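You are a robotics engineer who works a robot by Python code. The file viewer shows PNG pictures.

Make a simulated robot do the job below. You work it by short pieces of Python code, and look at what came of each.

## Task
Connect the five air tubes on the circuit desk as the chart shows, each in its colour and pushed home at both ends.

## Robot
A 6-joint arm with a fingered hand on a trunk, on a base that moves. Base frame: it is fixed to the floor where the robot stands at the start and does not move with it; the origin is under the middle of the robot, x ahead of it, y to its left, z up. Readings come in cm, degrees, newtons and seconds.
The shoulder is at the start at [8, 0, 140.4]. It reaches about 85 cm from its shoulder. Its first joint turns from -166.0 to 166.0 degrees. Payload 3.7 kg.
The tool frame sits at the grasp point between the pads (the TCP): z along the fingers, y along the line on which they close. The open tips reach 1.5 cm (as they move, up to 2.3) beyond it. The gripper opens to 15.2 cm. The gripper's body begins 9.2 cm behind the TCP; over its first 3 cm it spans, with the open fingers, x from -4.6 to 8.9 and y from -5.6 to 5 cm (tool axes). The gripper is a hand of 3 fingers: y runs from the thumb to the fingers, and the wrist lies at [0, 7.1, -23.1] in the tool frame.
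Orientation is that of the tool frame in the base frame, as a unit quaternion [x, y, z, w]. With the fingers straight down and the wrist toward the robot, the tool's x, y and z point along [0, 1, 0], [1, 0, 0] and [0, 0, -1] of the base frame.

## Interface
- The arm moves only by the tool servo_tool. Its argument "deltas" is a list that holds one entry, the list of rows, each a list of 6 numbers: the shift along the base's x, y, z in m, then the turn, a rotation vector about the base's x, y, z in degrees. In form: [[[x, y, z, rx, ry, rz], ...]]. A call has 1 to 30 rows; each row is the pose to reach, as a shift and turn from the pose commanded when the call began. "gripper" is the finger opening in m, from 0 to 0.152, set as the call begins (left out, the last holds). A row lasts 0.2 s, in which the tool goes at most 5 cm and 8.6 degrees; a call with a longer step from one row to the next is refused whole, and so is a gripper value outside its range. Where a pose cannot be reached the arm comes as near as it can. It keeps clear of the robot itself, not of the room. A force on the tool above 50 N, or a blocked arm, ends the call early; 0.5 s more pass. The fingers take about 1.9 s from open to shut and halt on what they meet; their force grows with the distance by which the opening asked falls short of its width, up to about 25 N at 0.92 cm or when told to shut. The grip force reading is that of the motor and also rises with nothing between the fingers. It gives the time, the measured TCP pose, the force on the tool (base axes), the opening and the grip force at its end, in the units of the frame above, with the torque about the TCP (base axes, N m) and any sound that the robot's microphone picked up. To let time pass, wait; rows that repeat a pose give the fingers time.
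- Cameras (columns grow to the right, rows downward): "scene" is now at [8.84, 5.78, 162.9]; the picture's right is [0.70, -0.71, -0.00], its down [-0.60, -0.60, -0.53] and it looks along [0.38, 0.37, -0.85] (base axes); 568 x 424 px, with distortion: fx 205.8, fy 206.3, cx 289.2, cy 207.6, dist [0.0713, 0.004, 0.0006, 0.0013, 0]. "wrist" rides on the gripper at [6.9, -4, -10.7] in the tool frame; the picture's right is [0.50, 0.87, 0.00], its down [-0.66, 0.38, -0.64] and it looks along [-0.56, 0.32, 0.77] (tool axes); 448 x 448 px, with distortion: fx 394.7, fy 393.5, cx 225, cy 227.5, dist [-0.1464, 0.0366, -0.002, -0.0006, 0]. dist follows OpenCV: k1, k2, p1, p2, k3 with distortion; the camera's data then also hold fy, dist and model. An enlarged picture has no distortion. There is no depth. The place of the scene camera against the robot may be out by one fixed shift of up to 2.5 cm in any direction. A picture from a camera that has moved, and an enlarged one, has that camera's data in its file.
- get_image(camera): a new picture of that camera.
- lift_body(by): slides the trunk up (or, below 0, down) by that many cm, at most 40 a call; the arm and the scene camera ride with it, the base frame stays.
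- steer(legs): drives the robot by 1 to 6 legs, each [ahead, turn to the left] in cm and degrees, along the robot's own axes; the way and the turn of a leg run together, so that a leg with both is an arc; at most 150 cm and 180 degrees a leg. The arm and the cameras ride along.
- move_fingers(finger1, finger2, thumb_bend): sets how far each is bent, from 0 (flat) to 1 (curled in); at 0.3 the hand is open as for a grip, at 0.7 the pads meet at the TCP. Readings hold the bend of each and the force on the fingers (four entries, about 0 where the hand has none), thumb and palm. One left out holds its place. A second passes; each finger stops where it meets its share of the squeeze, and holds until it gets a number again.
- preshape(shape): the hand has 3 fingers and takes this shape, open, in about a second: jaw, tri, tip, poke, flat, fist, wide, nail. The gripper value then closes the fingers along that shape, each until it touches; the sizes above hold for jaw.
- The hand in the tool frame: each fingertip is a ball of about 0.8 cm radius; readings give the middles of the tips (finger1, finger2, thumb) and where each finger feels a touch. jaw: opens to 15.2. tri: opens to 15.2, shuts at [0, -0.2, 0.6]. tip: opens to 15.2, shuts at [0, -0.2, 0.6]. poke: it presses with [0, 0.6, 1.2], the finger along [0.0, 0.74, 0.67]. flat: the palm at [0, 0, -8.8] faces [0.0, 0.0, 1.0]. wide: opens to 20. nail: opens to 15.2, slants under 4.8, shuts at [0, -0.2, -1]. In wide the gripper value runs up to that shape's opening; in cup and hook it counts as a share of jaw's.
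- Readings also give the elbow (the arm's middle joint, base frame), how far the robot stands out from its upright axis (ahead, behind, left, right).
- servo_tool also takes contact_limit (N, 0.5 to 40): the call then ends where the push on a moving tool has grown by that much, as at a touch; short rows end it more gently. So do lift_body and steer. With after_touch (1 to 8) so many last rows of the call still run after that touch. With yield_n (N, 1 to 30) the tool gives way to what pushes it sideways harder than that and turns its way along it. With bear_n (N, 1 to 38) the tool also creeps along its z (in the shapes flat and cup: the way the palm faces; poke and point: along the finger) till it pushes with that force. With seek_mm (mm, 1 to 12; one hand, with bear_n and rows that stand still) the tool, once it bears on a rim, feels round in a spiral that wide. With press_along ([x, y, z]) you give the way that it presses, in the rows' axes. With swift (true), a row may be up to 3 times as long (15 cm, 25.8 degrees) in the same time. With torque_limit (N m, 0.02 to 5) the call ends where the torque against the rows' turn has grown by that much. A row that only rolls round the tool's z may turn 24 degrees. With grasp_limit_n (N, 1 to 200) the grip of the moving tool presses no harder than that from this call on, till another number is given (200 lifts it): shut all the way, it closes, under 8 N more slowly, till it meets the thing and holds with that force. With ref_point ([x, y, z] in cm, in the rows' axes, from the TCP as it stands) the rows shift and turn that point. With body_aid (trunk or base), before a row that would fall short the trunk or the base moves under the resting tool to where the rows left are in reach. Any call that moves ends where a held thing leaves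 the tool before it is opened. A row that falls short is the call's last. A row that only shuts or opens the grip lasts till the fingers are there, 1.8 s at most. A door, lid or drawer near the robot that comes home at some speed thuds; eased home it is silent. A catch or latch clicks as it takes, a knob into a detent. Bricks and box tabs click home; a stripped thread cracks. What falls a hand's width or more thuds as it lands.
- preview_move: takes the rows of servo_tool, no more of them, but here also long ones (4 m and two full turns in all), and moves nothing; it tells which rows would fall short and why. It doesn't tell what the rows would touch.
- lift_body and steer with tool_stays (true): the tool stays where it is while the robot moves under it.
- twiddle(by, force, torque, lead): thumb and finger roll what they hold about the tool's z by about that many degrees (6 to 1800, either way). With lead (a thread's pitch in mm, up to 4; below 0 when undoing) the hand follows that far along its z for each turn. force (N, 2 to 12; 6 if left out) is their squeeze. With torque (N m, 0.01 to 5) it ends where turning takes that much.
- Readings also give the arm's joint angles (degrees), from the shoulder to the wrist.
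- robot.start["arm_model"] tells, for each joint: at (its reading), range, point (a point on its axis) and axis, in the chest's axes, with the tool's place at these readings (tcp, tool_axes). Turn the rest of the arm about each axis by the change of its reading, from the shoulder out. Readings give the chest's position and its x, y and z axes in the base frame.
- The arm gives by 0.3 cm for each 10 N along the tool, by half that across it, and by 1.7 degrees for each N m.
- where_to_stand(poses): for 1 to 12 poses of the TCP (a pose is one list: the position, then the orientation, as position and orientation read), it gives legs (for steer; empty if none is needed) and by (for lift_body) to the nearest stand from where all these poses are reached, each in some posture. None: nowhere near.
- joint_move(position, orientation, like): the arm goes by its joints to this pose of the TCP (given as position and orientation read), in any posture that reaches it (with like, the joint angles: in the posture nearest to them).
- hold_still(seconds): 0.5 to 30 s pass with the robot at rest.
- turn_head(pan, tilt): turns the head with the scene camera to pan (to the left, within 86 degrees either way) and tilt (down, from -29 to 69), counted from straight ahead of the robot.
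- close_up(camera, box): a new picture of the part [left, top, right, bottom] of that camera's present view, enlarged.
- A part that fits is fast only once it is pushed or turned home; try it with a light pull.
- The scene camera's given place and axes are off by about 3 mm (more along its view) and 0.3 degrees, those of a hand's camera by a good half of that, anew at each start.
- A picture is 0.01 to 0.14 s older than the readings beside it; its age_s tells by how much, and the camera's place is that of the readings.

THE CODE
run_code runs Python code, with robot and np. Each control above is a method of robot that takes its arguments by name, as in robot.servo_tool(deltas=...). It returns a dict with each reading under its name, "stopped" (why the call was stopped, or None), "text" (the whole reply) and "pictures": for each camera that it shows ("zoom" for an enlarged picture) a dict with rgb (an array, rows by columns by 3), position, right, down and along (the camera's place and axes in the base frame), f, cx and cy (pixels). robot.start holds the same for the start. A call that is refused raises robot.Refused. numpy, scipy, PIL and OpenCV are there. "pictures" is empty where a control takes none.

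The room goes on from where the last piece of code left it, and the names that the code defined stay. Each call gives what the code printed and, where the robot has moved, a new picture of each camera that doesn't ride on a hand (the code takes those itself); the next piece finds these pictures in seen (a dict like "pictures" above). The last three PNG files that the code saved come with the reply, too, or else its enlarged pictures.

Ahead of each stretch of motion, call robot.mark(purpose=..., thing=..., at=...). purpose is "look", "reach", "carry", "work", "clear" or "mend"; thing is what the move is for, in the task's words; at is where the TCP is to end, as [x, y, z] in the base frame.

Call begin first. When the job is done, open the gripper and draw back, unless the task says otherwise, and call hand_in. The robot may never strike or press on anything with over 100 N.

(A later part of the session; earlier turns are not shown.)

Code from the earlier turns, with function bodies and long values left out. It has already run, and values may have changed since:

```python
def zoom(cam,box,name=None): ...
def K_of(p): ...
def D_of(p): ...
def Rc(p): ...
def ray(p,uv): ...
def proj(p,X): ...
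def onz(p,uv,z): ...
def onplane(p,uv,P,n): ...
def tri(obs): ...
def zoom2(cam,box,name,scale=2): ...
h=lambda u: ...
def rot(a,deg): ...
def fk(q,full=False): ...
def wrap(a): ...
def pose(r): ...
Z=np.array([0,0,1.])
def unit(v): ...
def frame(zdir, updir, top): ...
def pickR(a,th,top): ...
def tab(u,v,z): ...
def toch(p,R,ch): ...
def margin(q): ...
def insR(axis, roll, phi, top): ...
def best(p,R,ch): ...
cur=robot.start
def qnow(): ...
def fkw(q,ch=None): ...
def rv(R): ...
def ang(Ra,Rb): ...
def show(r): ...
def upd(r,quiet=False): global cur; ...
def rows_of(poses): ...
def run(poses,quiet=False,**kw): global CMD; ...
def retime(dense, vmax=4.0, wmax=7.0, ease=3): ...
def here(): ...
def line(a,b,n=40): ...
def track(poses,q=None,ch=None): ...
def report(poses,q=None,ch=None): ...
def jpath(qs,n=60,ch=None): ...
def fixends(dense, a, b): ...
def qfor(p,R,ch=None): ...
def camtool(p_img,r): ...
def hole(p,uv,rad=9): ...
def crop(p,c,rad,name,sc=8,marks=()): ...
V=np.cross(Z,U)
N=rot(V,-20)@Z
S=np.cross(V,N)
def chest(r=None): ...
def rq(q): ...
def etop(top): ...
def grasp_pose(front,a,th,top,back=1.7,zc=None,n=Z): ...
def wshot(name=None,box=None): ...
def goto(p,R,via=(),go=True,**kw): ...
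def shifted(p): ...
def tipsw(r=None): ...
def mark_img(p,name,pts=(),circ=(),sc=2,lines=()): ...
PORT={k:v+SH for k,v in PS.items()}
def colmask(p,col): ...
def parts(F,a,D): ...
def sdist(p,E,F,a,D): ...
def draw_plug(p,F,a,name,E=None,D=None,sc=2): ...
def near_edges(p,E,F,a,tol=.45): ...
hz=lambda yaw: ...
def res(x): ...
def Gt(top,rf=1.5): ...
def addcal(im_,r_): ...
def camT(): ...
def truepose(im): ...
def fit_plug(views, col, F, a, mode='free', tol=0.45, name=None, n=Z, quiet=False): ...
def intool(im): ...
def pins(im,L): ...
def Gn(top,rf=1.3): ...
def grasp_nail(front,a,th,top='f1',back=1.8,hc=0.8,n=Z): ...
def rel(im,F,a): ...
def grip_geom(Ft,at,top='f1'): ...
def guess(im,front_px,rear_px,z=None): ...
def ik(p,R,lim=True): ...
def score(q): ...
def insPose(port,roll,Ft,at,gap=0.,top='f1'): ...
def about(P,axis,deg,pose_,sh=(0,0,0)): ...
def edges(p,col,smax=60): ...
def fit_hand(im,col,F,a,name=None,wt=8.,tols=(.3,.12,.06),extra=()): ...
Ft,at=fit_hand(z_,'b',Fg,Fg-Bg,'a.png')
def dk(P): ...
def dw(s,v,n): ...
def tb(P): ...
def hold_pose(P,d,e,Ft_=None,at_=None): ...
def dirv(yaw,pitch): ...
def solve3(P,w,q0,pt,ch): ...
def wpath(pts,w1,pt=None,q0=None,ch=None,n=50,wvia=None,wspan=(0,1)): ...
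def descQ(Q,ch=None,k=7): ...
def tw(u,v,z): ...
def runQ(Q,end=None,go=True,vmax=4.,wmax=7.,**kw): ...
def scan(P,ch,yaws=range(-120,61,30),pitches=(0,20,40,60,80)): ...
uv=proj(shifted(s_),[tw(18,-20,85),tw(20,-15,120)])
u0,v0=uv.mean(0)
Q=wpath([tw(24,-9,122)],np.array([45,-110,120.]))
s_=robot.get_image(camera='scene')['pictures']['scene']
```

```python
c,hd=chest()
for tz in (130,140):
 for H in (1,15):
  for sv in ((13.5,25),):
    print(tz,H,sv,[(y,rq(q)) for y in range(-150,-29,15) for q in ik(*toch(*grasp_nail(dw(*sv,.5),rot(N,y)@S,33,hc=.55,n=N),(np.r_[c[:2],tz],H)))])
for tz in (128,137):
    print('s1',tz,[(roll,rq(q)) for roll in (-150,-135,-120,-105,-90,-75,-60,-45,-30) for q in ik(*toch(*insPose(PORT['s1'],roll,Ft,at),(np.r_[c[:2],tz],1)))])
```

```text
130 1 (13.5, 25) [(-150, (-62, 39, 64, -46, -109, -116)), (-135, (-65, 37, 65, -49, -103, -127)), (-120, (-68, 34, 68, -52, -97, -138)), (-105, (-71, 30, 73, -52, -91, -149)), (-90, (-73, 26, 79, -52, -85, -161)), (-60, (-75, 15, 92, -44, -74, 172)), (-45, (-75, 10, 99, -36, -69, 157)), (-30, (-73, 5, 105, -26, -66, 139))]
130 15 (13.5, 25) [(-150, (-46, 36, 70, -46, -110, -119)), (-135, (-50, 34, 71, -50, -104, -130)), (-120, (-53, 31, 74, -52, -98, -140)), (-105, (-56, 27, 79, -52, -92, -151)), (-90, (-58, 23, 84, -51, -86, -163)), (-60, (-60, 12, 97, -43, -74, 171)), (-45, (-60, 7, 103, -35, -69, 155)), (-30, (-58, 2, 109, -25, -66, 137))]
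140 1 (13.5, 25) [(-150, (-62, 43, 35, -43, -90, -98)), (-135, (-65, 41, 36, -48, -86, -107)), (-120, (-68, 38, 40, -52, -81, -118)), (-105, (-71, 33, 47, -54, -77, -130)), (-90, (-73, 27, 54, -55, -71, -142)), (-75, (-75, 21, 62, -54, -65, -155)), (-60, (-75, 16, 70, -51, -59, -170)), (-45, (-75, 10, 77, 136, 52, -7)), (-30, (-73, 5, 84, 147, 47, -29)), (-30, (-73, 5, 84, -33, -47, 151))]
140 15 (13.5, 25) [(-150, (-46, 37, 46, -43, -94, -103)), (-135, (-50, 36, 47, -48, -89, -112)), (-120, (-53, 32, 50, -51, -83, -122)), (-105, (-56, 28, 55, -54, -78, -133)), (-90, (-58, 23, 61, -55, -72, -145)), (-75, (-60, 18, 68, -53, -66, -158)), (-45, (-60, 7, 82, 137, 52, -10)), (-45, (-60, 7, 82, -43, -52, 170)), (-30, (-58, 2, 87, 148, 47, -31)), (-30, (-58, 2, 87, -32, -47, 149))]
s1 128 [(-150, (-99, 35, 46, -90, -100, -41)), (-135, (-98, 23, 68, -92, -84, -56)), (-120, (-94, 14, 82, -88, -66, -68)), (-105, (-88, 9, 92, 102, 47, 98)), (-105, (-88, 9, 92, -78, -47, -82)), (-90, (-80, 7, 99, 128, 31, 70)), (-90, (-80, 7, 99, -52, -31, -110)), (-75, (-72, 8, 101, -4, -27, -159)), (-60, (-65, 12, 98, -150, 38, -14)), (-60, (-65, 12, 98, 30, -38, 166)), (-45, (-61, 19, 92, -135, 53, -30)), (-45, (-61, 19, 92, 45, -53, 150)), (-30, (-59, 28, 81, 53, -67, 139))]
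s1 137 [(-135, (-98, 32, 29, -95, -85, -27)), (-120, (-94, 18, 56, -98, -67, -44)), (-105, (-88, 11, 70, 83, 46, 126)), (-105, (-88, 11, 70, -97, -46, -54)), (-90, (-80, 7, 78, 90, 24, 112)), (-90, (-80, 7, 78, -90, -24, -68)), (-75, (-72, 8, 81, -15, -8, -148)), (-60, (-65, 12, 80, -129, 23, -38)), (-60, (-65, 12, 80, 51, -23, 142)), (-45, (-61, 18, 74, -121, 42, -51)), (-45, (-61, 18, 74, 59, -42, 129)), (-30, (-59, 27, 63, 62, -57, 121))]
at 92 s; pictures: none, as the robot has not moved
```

```python
c,hd=chest()
Q=wpath([tw(24.5,-6,124)],np.array([75,-112,160.]));descQ(Q,k=4)
ch2=(c,hd+25);descQ(Q[-1:],ch2,1)
ch3=(c-[0,0,8],hd+25)
qe=qfor(*insPose(PORT['gIN'],-45,Ft,at,gap=4),ch3);print(qe)
Q2=wpath([tw(17,26,107),PORT['gIN']+9*N-3*V,PORT['gIN']+4*N],qe[3:],q0=Q[-1],ch=ch3);descQ(Q2,ch3,8)
```

```text
!! position error 0.89778982886994
(-24, 27, 130, 45, -110, 120) plug [ 23.9  -9.  122. ] g(fwd,lat,up) [ 0.38  0.27 -0.88] wrist [  9. -14. 141.] elbow [ -4. -11. 119.]
(-21, 32, 122, 54, -111, 131) plug [ 24.1  -8.  122.7] g(fwd,lat,up) [ 0.58  0.27 -0.77] wrist [ 12. -16. 143.] elbow [ -2. -12. 121.]
(-18, 42, 101, 66, -112, 147) plug [ 24.3  -7.  123.3] g(fwd,lat,up) [ 0.87  0.13 -0.47] wrist [ 19. -20. 144.] elbow [  2. -15. 125.]
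(-17, 56, 58, 75, -112, 160) plug [ 23.7  -6.  124.4] g(fwd,lat,up) [ 0.96 -0.26  0.12] wrist [ 30. -25. 139.] elbow [  6. -17. 131.]
(-17, 56, 58, 75, -112, 160) plug [ 20.3  16.5 124.4] g(fwd,lat,up) [ 0.96 -0.26  0.12] wrist [ 34.   2. 139.] elbow [  9.  -1. 131.]
[-45.974  31.439  65.671  62.863 -56.955 125.84 ]
(-17, 56, 58, 75, -112, 160) plug [ 20.3  16.5 116.4] g(fwd,lat,up) [ 0.96 -0.26  0.12] wrist [ 34.   2. 131.] elbow [  9.  -1. 123.]
(-19, 47, 70, 74, -107, 157) plug [ 19.   19.7 112.6] g(fwd,lat,up) [ 0.99 -0.14  0.03] wrist [ 31.   4. 128.] elbow [  6.   0. 119.]
(-23, 39, 81, 72, -99, 152) plug [ 17.8  23.3 109.1] g(fwd,lat,up) [ 1.   -0.   -0.04] wrist [ 27.   6. 125.] elbow [  3.   1. 115.]
(-27, 31, 87, 70, -89, 146) plug [ 16.7  27.2 106.2] g(fwd,lat,up) [ 0.99  0.12 -0.09] wrist [ 23.   9. 122.] elbow [ -1.   2. 112.]
(-33, 27, 89, 68, -80, 140) plug [ 15.3  32.1 104. ] g(fwd,lat,up) [ 0.96  0.23 -0.14] wrist [ 19.  13. 119.] elbow [ -4.   3. 111.]
(-40, 26, 86, 66, -70, 134) plug [ 14.4  36.9 101.8] g(fwd,lat,up) [ 0.94  0.29 -0.18] wrist [ 17.  17. 117.] elbow [ -5.   5. 110.]
(-44, 27, 79, 64, -62, 129) plug [14.8 40.1 99.1] g(fwd,lat,up) [ 0.93  0.31 -0.22] wrist [ 16.  21. 114.] elbow [ -6.   6. 111.]
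(-46, 31, 66, 63, -57, 126) plug [16.1 42.  95.7] g(fwd,lat,up) [ 0.94  0.24 -0.24] wrist [ 17.  24. 112.] elbow [ -4.   8. 112.]
at 92 s; pictures: none, as the robot has not moved
```

```python
Q=wpath([tw(23,-6,124)],np.array([64,-111.5,146.]));descQ(Q,k=2)
robot.mark(purpose='carry',thing='blue air tube',at=tw(23,-6,124).tolist())
r=runQ(Q,vmax=2.,wmax=4.)
w_=wshot('b.png');s_=robot.get_image(camera='scene')['pictures']['scene'];zs=zoom2('scene',[280,170,420,290],'c.png')
```

```text
(-24, 27, 130, 45, -110, 120) plug [ 23.9  -9.  122. ] g(fwd,lat,up) [ 0.38  0.27 -0.88] wrist [  9. -14. 141.] elbow [ -4. -11. 119.]
(-19, 38, 114, 64, -112, 146) plug [ 23.  -6. 124.] g(fwd,lat,up) [ 0.79  0.22 -0.57] wrist [ 15. -18. 144.] elbow [  0. -14. 123.]
11 rows; qmin [ -24.   27.  114.   46. -111.  121.] qmax [ -19.   38.  129.   64. -110.  146.] end [ -19.   38.  114.   64. -111.  146.] maxstep 3.7
t 94.7 stop None p [58.29, 51.57, 124.78] F [0.4, -0.5, -0.5] M [-0.03, -0.02, 0.01] gap 0.52 grip 9.7 q [-19.3, 37.6, 0.0, 114.6, 64.2, -111.6, 146.0]
   tips [[0.48, 0.26, -1.14], [-1.09, 0.59, -1.07], [-0.01, -0.99, -1.13]] ff [0.1, 9.9, 0.1, 0.1, 12.5, 0.0] bend [0.77, 0.74, 0.93] chest [7.23, 44.62, 147.57]
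   >> touch: [-, [-0.88, 0.06, -0.61], [-0.3, -0.57, -0.55]]
   >> joints allow a turn about the tool's z of: [30.0, -10.0]
at 96 s; pictures: scene, b.png, c.png
```

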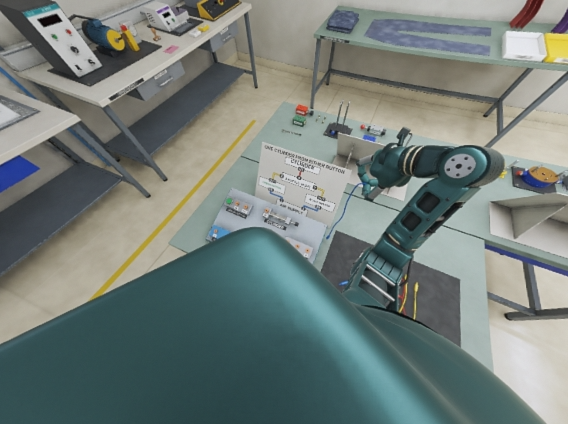

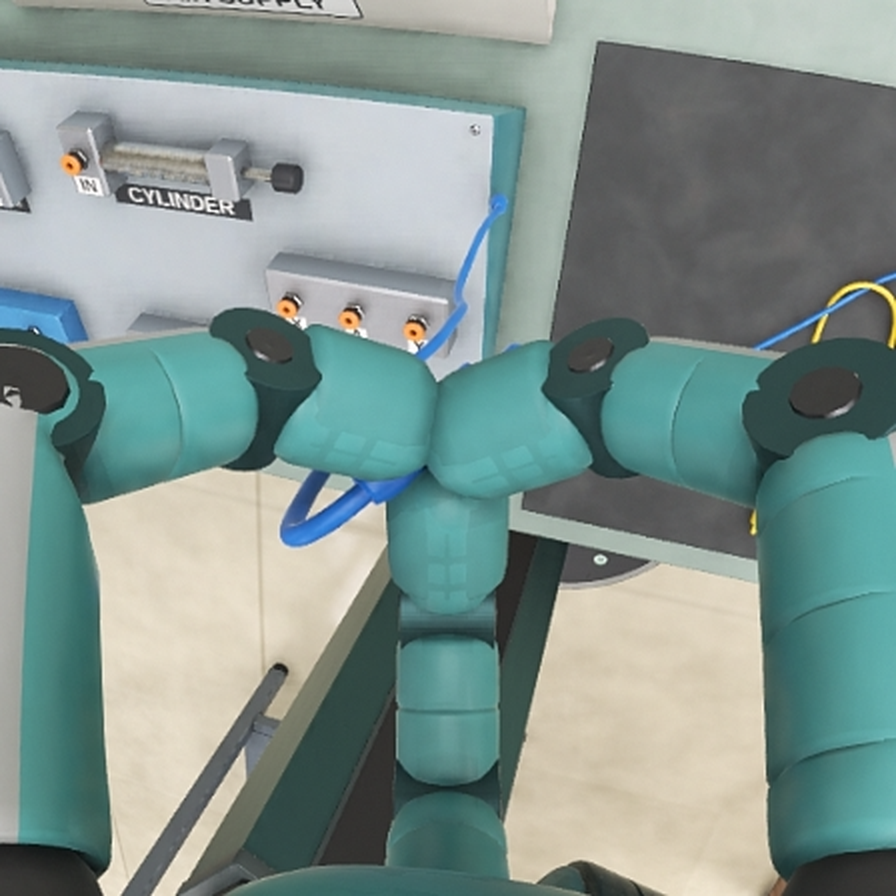

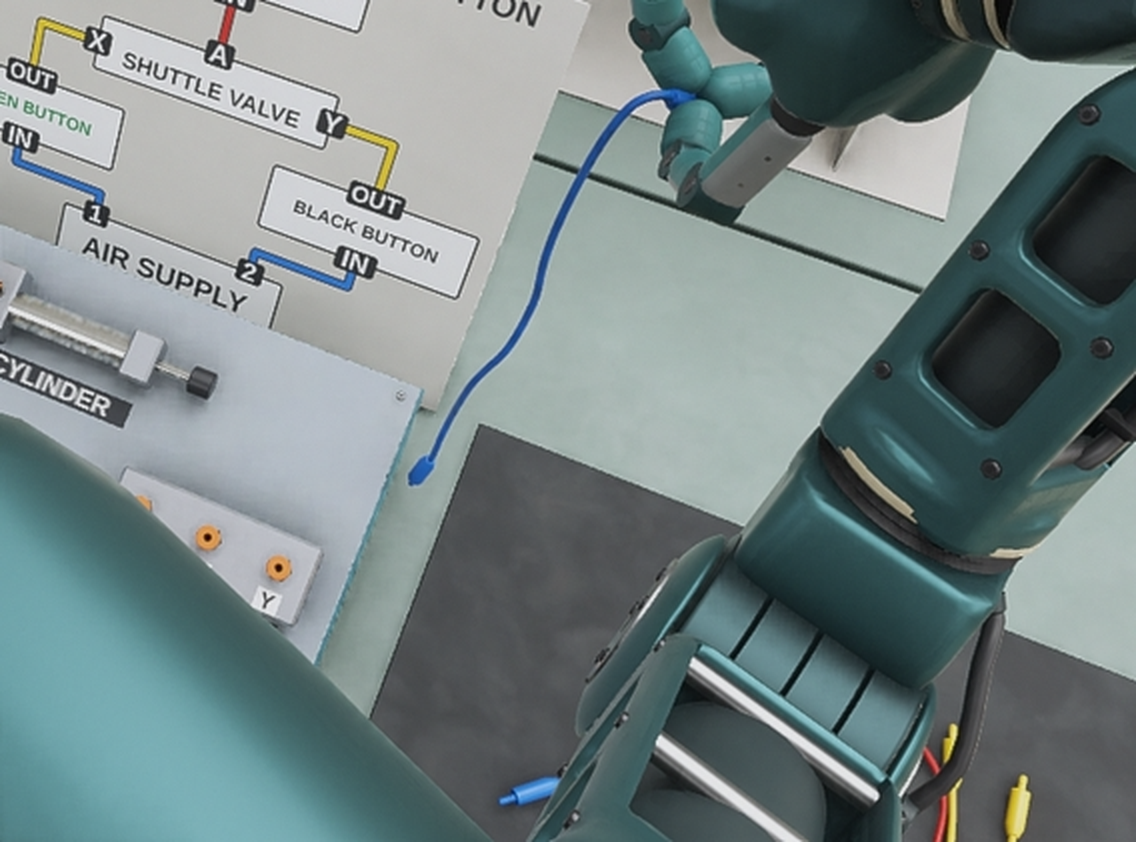

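```python
X,er=tri([(w_,h((499,205))),(shifted(zs),h((421,470)))]);print('free plug',tb(X),er)
p0,R0n=pose(cur);print('held plug',tb(p0+R0n@Ft))
c,hd=chest()
for d in (20,25,30):
    print(d,tb(c+rot(Z,d)@(X-c)),tb(c+rot(Z,d)@(p0-c)))
# port check from the wrist view
for k,u in dict(X=(288,308),A=(351,318),Y=(415,330),cIN=(70,163)).items():
    o,d=ray(w_,h(u));v=PORT[k]-o;print(k,v-d*(v@d))
```

```text
free plug [19.859 -0.603 90.426] [0.45055198040690503, 0.45055198040687827]
held plug [ 22.857  -6.087 124.116]
20 [16.32  15.948 90.426] [ 20.661  11.955 124.78 ]
25 [14.552 19.814 90.426] [ 19.225  16.215 124.78 ]
30 [12.455 23.512 90.426] [ 17.423  20.333 124.78 ]
X [-0.002  0.076  0.03 ]
A [-0.078  0.098  0.061]
Y [-0.058  0.041  0.032]
cIN [ 0.011  0.    -0.004]
at 96 s; pictures: none, as the robot has not moved
```

```python
robot.mark(purpose='carry',thing='blue air tube to GREEN BUTTON IN',at=(PORT['gIN']+4*N).tolist())
r=upd(robot.steer(legs=[[0,38]],tool_stays=True),True);CMD=None
r=upd(robot.turn_head(pan=15,tilt=58),True);print(chest(),qnow())
Q=wpath([tw(20,2,125),tw(17.2,9,124),tw(16.5,12.5,121.8)],np.array([66,-110,150.]));descQ(Q,k=5)
r=runQ(Q,vmax=1.6,wmax=4.)
w_=wshot('b.png');zs=zoom2('scene',[220,150,400,285],'c.png')
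```

```text
(array([  7.23,  44.61, 147.57]), 14.122398290696399) [  26.4   38.   113.3   70.4 -114.7  144.1]
(26, 38, 113, 70, -115, 144) plug [ 22.8  -6.  124. ] g(fwd,lat,up) [ 0.79  0.22 -0.57] wrist [ 15. -18. 144.] elbow [  1. -12. 123.]
(21, 34, 125, 70, -114, 145) plug [ 21.1  -1.1 124.9] g(fwd,lat,up) [ 0.71  0.3  -0.64] wrist [ 12. -13. 144.] elbow [ -0.  -9. 121.]
(15, 30, 132, 68, -112, 147) plug [ 19.3   3.8 124.9] g(fwd,lat,up) [ 0.68  0.34 -0.65] wrist [ 10.  -9. 144.] elbow [ -1.  -6. 120.]
(8, 28, 135, 67, -111, 149) plug [ 17.4   8.5 124.1] g(fwd,lat,up) [ 0.7   0.34 -0.63] wrist [  9.  -5. 143.] elbow [ -2.  -4. 119.]
(2, 27, 128, 66, -110, 150) plug [ 16.5  12.5 121.8] g(fwd,lat,up) [ 0.79  0.27 -0.55] wrist [ 12.  -2. 141.] elbow [ -2.  -2. 119.]
16 rows; qmin [   2.   27.  114.   66. -115.  144.] qmax [  26.   38.  135.   71. -110.  150.] end [   2.   27.  128.   66. -110.  150.] maxstep 3.5
t 108.4 stop None p [48.29, 68.39, 122.37] F [0.4, 0.9, -0.3] M [0.0, 0.03, 0.01] gap 0.51 grip 9.5 q [2.3, 27.0, 0.0, 128.3, 65.8, -109.7, 149.8]
   tips [[0.48, 0.26, -1.14], [-1.12, 0.64, -1.0], [-0.07, -1.08, -1.06]] ff [0.0, 10.0, 0.0, 0.0, 12.7, 0.0] bend [0.77, 0.73, 0.93] chest [7.23, 44.63, 147.57]
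   >> touch: [-, [-0.97, 0.1, -0.59], [-0.28, -0.59, -0.59]]
   >> joints allow a turn about the tool's z of: [30.0, -10.0]
at 109 s; pictures: scene, b.png, c.png
```

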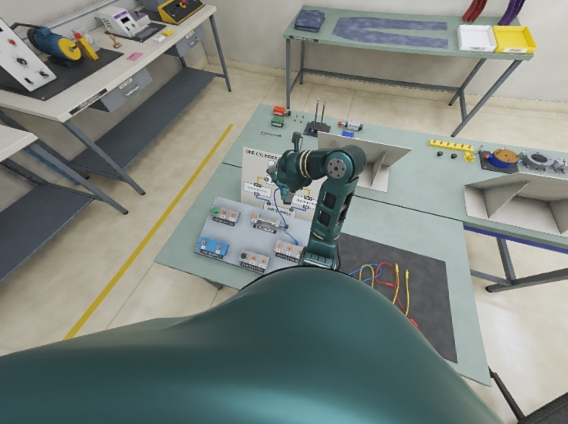

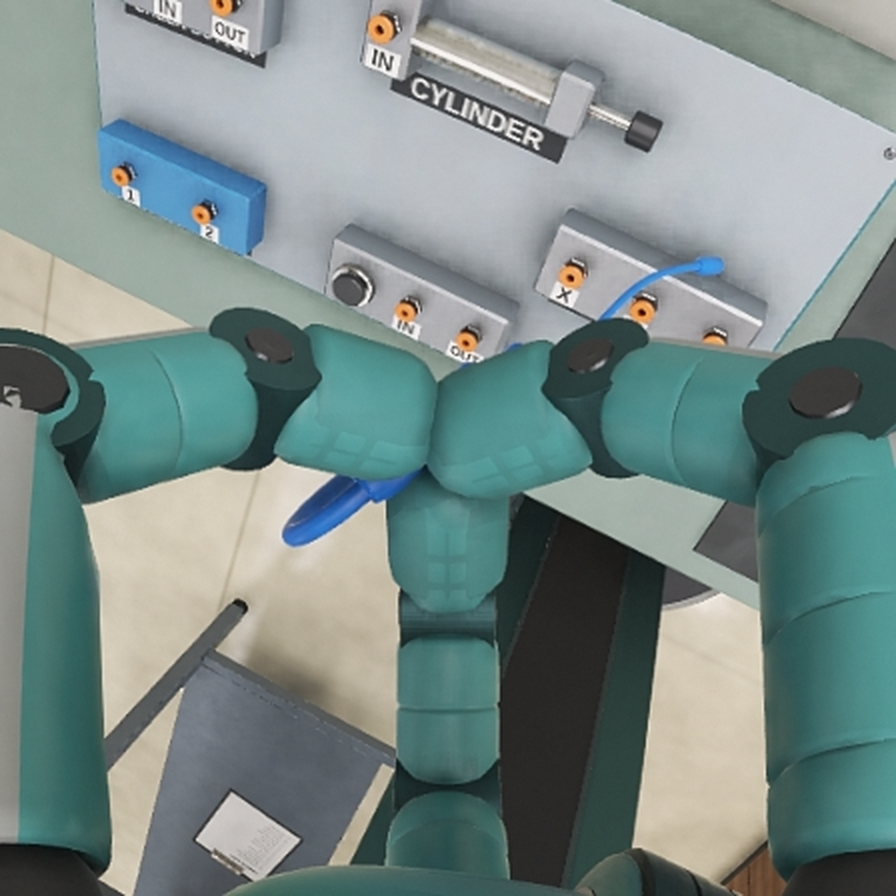

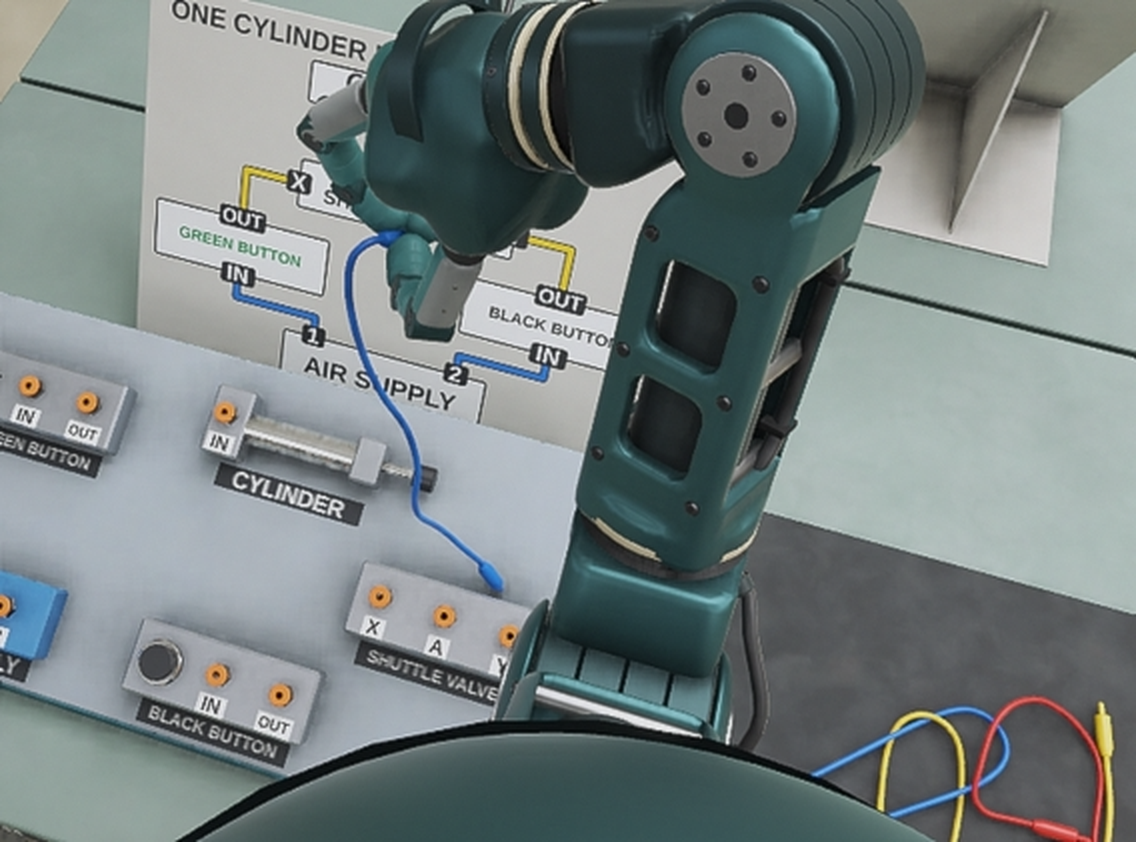

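```python
Q=wpath([tw(16,19,121.8),tw(14.5,26,119.5)],np.array([66,-100,146.]));descQ(Q,k=4)
r=runQ(Q,vmax=2,wmax=4.)
w_=wshot('b.png');zs=zoom2('scene',[190,150,340,275],'c.png')
```

```text
(2, 27, 128, 66, -110, 150) plug [ 16.5  12.6 121.7] g(fwd,lat,up) [ 0.79  0.27 -0.55] wrist [ 12.  -2. 141.] elbow [ -2.  -2. 119.]
(-3, 28, 125, 66, -107, 149) plug [ 16.2  17.1 121.8] g(fwd,lat,up) [ 0.8   0.29 -0.52] wrist [ 13.   2. 141.] elbow [ -2.  -0. 119.]
(-9, 28, 121, 66, -103, 147) plug [ 15.6  21.4 121.4] g(fwd,lat,up) [ 0.82  0.31 -0.48] wrist [ 14.   5. 140.] elbow [ -2.   2. 119.]
(-14, 29, 112, 66, -100, 146) plug [ 14.5  26.  119.5] g(fwd,lat,up) [ 0.87  0.27 -0.4 ] wrist [ 16.   9. 137.] elbow [ -2.   4. 119.]
10 rows; qmin [ -14.   27.  112.   66. -110.  146.] qmax [   2.   29.  128.   66. -100.  150.] end [ -14.   29.  112.   66. -100.  146.] maxstep 3.1
t 111.3 stop None p [43.83, 81.1, 120.38] F [0.0, -0.2, -0.5] M [0.03, -0.03, -0.01] gap 0.53 grip 9.8 q [-14.5, 28.7, 0.0, 112.3, 65.7, -99.6, 146.1]
   tips [[0.48, 0.26, -1.14], [-1.12, 0.64, -1.0], [-0.01, -1.04, -1.06]] ff [0.1, 9.9, 0.0, 0.0, 12.6, 0.0] bend [0.77, 0.73, 0.93] chest [7.22, 44.62, 147.57]
   >> touch: [-, [-0.89, 0.09, -0.63], [-0.27, -0.65, -0.59]]
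   >> joints allow a turn about the tool's z of: [30.0, -30.0]
at 111 s; pictures: scene, b.png, c.png
```

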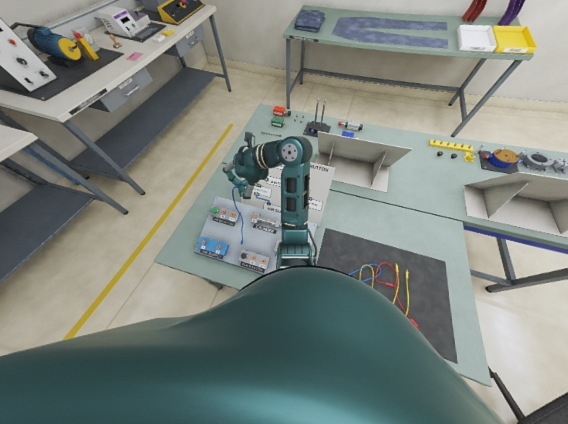

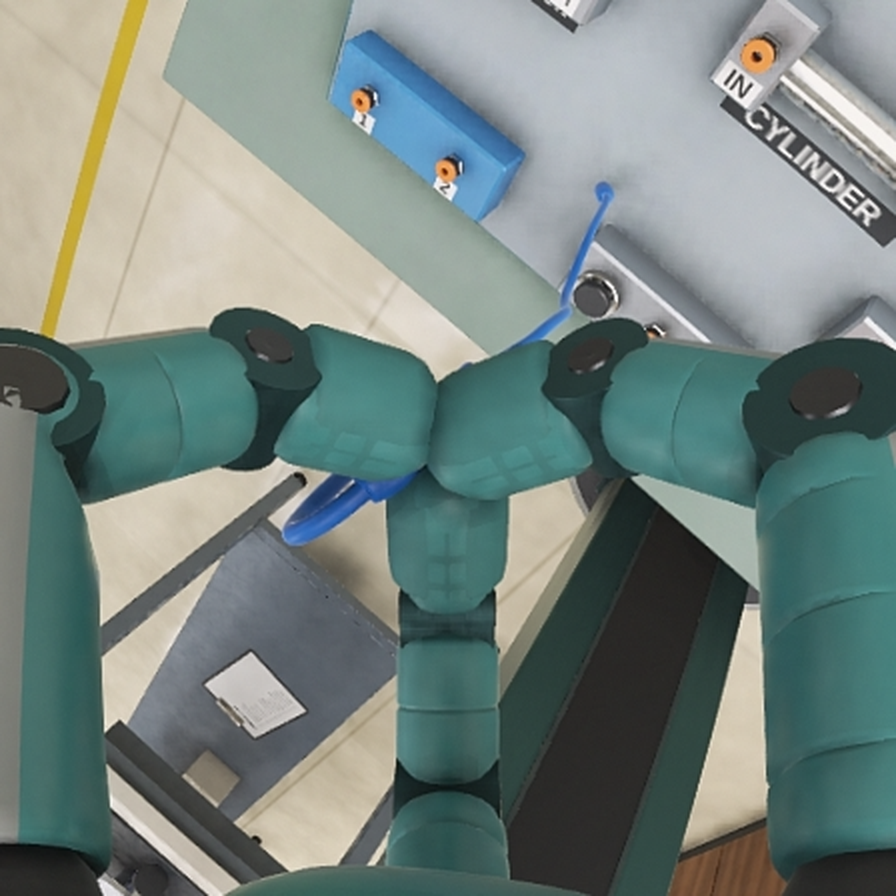

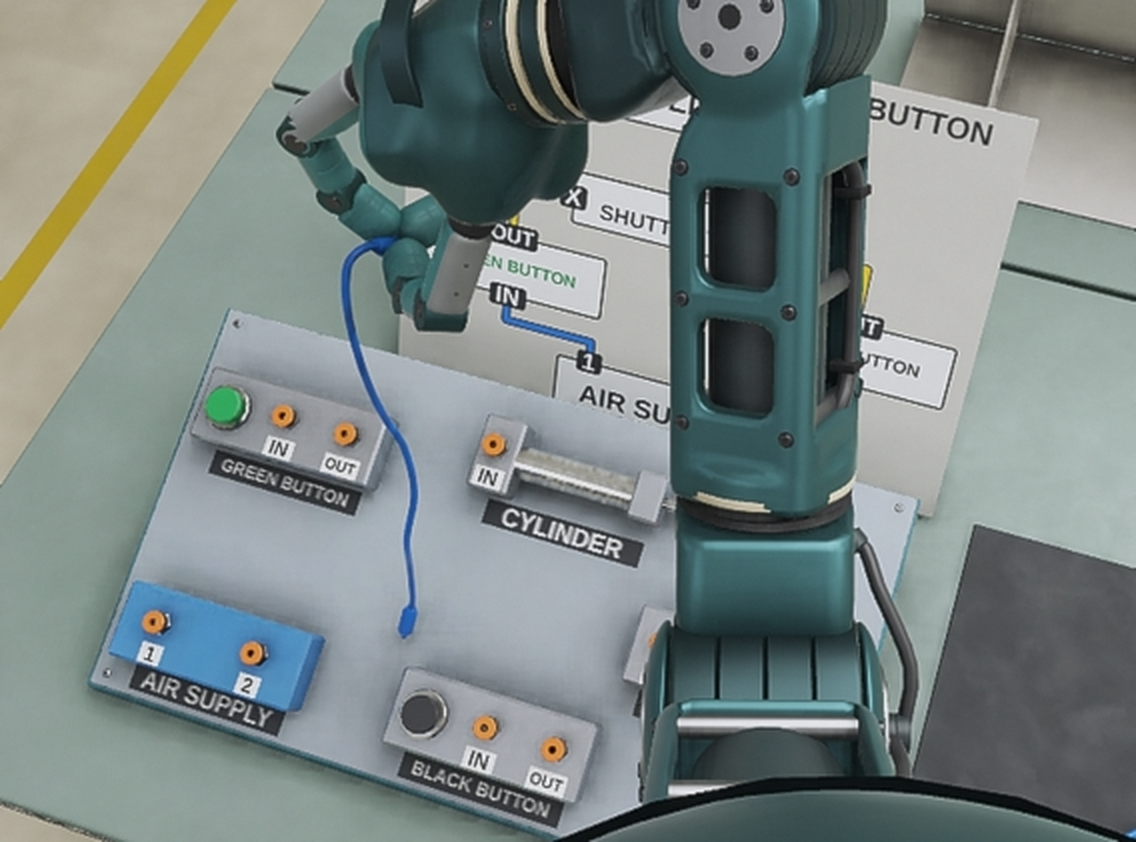

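```python
def tail(wpx,spx,wimg=None,simg=None):
    X,er=tri([(wimg or w_,h(wpx)),(shifted(simg or zs),h(spx))]);print('free plug table',tb(X),'desk',dk(X),np.round(er[0],2));return X
X=tail((604,190),(408,620))
zq=wshot('a.png',[270,65,335,130]);zs2=zoom2('scene',[228,225,258,250],'c.png')
```

```text
free plug table [ 8.569 30.212 86.42 ] desk [ 9.89  30.212  2.118] 0.15
at 111 s; pictures: a.png, c.png
```

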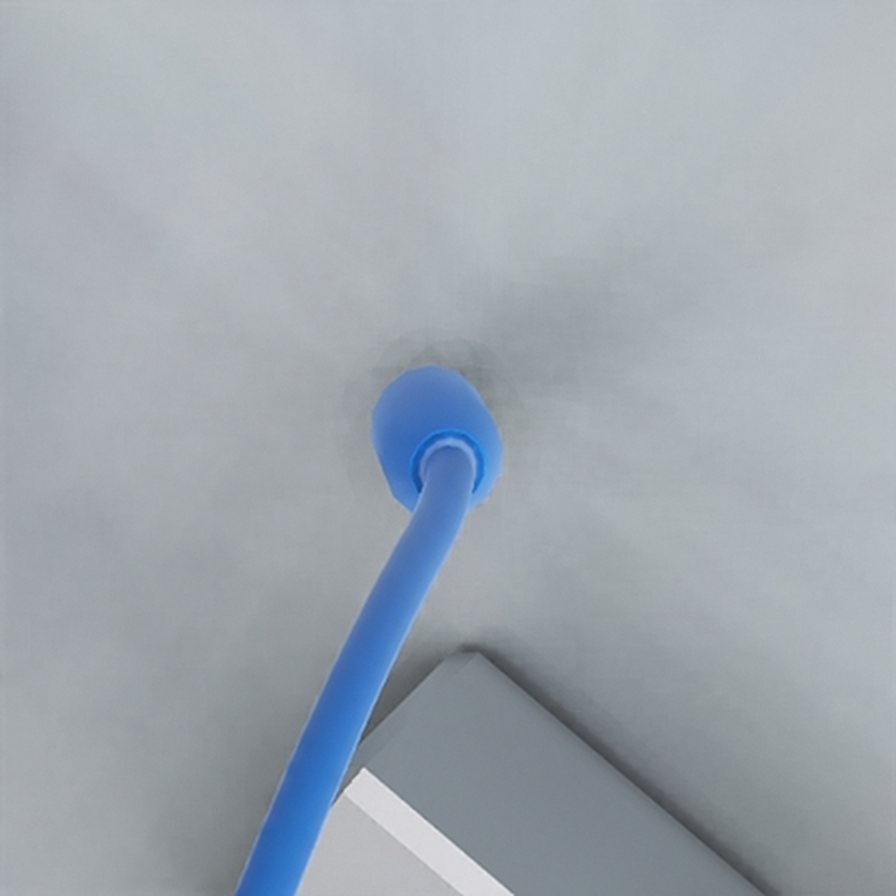

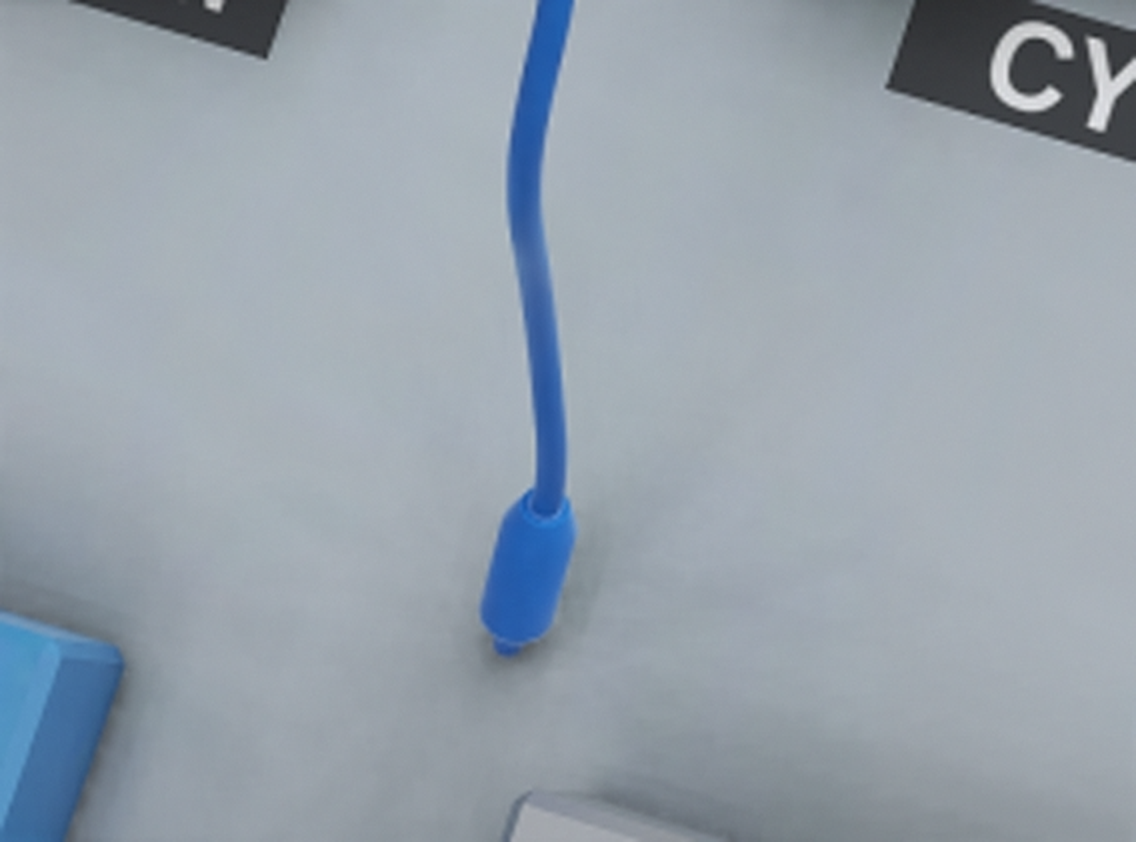

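```python
robot.mark(purpose='mend',thing='blue air tube, free end',at=tw(19.3,15,120.5).tolist())
Q=wpath([tw(15.2,25,122),tw(18.5,17,123.3),tw(19.3,15.3,122),tw(19.3,15.8,120.3)],np.array([66,-108,146.]));descQ(Q,k=5)
r=runQ(Q,vmax=1.2,wmax=4.)
w_=wshot('b.png');zs=zoom2('scene',[190,150,340,275],'c.png')
```

```text
(-14, 29, 112, 66, -100, 146) plug [ 14.5  26.1 119.5] g(fwd,lat,up) [ 0.87  0.28 -0.4 ] wrist [ 16.   9. 137.] elbow [ -2.   4. 119.]
(-13, 30, 118, 66, -101, 146) plug [ 15.4  24.6 122.2] g(fwd,lat,up) [ 0.81  0.34 -0.47] wrist [ 15.   8. 140.] elbow [ -2.   3. 120.]
(-7, 30, 122, 66, -104, 146) plug [ 17.2  20.3 123.1] g(fwd,lat,up) [ 0.78  0.35 -0.52] wrist [ 14.   4. 141.] elbow [ -1.   1. 120.]
(-2, 31, 122, 66, -106, 146) plug [ 18.8  16.3 123.1] g(fwd,lat,up) [ 0.78  0.32 -0.54] wrist [ 15.   1. 142.] elbow [ -0.  -0. 120.]
(-2, 32, 112, 66, -108, 146) plug [ 19.3  15.8 120.3] g(fwd,lat,up) [ 0.86  0.2  -0.47] wrist [ 18.   1. 140.] elbow [  0.  -0. 121.]
17 rows; qmin [ -14.   29.  112.   66. -108.  146.] qmax [  -1.   32.  122.   66. -100.  146.] end [  -2.   32.  112.   66. -108.  146.] maxstep 3.0
t 115.2 stop None p [50.39, 72.24, 121.05] F [-0.7, 0.1, -0.2] M [0.02, 0.01, 0.02] gap 0.53 grip 10.3 q [-2.0, 32.3, 0.0, 112.2, 65.6, -108.0, 146.1]
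   tips [[0.48, 0.26, -1.14], [-1.12, 0.64, -1.0], [-0.01, -1.04, -1.06]] ff [0.1, 9.2, 0.1, 0.0, 12.2, 0.1] bend [0.77, 0.73, 0.93] chest [7.21, 44.61, 147.57]
   >> touch: [-, [-0.87, -0.03, -0.65], [-0.29, -0.62, -0.58]]
   >> joints allow a turn about the tool's z of: [30.0, -20.0]
at 116 s; pictures: scene, b.png, c.png
```

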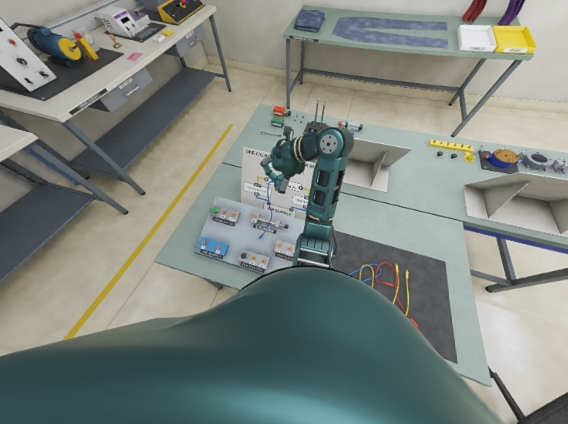

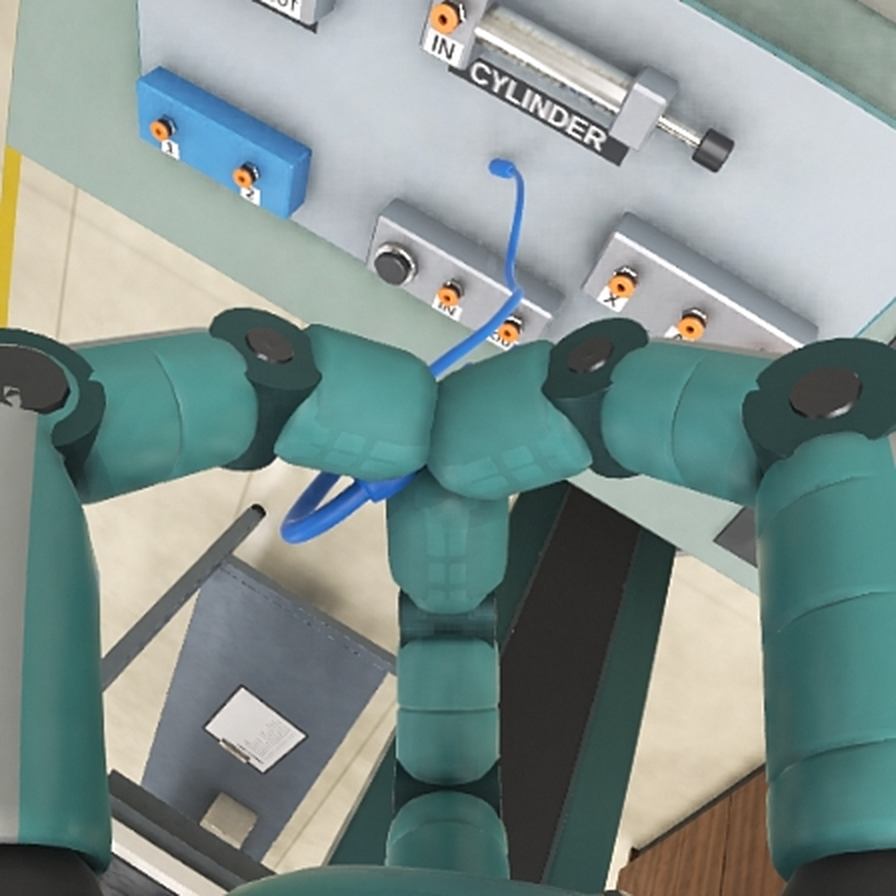

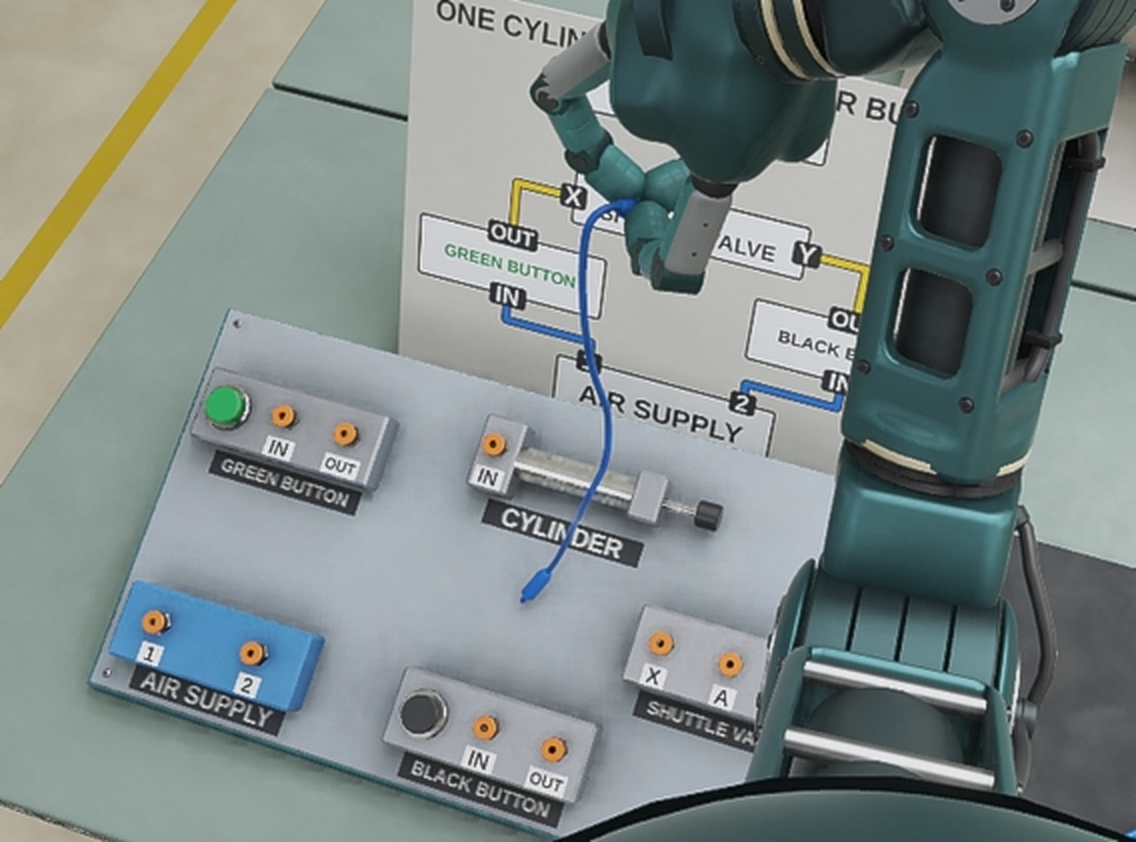

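```python
c,hd=chest();ch3=(c-[0,0,8.5],hd)
pe=insPose(PORT['gIN'],-45,Ft,at,gap=4);qe=qfor(*pe,ch3);print(qe)
robot.mark(purpose='carry',thing='blue air tube to GREEN BUTTON IN',at=pe[0].tolist())
Q=wpath([tw(18.6,24,119.5),tw(18,29,115.5),tw(17.3,35,110),PORT['gIN']+4*N+[0,0,8.5]],qe[3:]);descQ(Q,k=5)
r=runQ(Q,vmax=2.2,wmax=4.)
w_=wshot('b.png');zs=zoom2('scene',[190,150,340,275],'c.png')
```

```text
[-31.283  29.195  70.721  62.077 -59.778 127.829]
(-2, 32, 112, 66, -108, 146) plug [ 19.2  15.9 120.3] g(fwd,lat,up) [ 0.86  0.2  -0.48] wrist [ 18.   1. 140.] elbow [  0.  -0. 121.]
(-10, 31, 108, 65, -98, 142) plug [ 18.6  23.8 119.5] g(fwd,lat,up) [ 0.86  0.29 -0.42] wrist [ 18.   7. 138.] elbow [ -1.   3. 120.]
(-16, 25, 101, 64, -85, 137) plug [ 17.9  29.5 115. ] g(fwd,lat,up) [ 0.88  0.34 -0.32] wrist [ 18.  11. 131.] elbow [ -4.   4. 118.]
(-23, 23, 91, 63, -70, 132) plug [ 17.3  35.3 109.7] g(fwd,lat,up) [ 0.9   0.34 -0.26] wrist [ 17.  16. 125.] elbow [ -6.   5. 118.]
(-31, 29, 71, 62, -60, 128) plug [ 16.1  42.  104.2] g(fwd,lat,up) [ 0.94  0.24 -0.24] wrist [ 17.  24. 121.] elbow [ -5.   9. 119.]
18 rows; qmin [ -31.   23.   71.   62. -108.  128.] qmax [ -2.  33. 112.  66. -60. 146.] end [-31.  29.  71.  62. -60. 128.] maxstep 4.9
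t 120.0 stop None p [42.14, 97.03, 104.92] F [0.6, 0.4, 0.0] M [0.01, 0.05, -0.04] gap 0.53 grip 9.8 q [-31.4, 29.1, 0.0, 70.8, 62.1, -59.4, 127.9]
   tips [[0.48, 0.26, -1.14], [-1.12, 0.64, -1.0], [-0.01, -1.04, -1.06]] ff [0.0, 9.4, 0.1, 0.0, 12.5, 0.1] bend [0.77, 0.73, 0.93] chest [7.22, 44.63, 147.57]
   >> touch: [-, [-0.89, 0.02, -0.56], [-0.18, -0.61, -0.56]]
   >> joints allow a turn about the tool's z of: [30.0, -80.0]
at 120 s; pictures: scene, b.png, c.png
```

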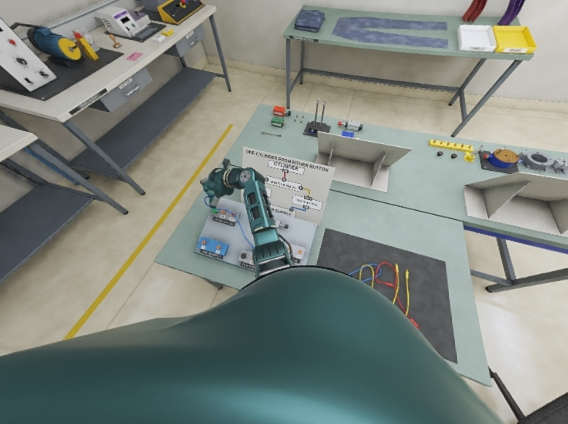

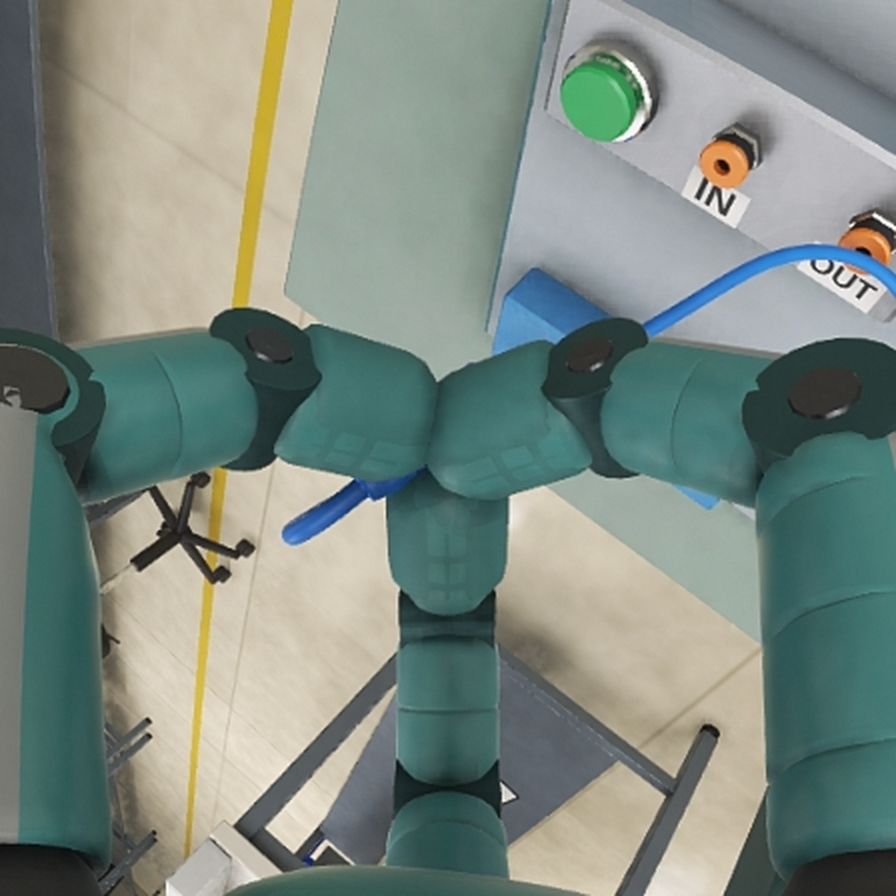

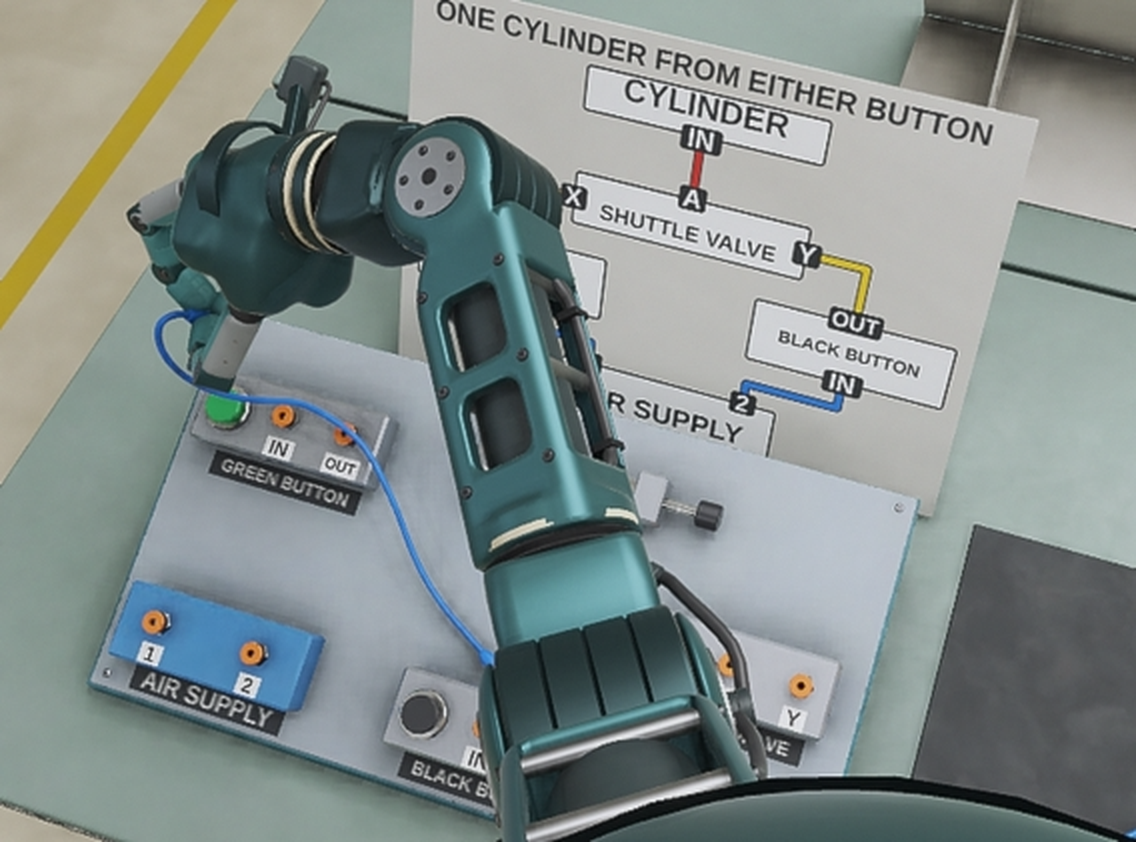

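```python
z_=wshot('a.png',[150,150,290,290])
zs2=zoom2('scene',[200,180,236,212],'c.png')
```

```text
at 120 s; pictures: a.png, c.png
```

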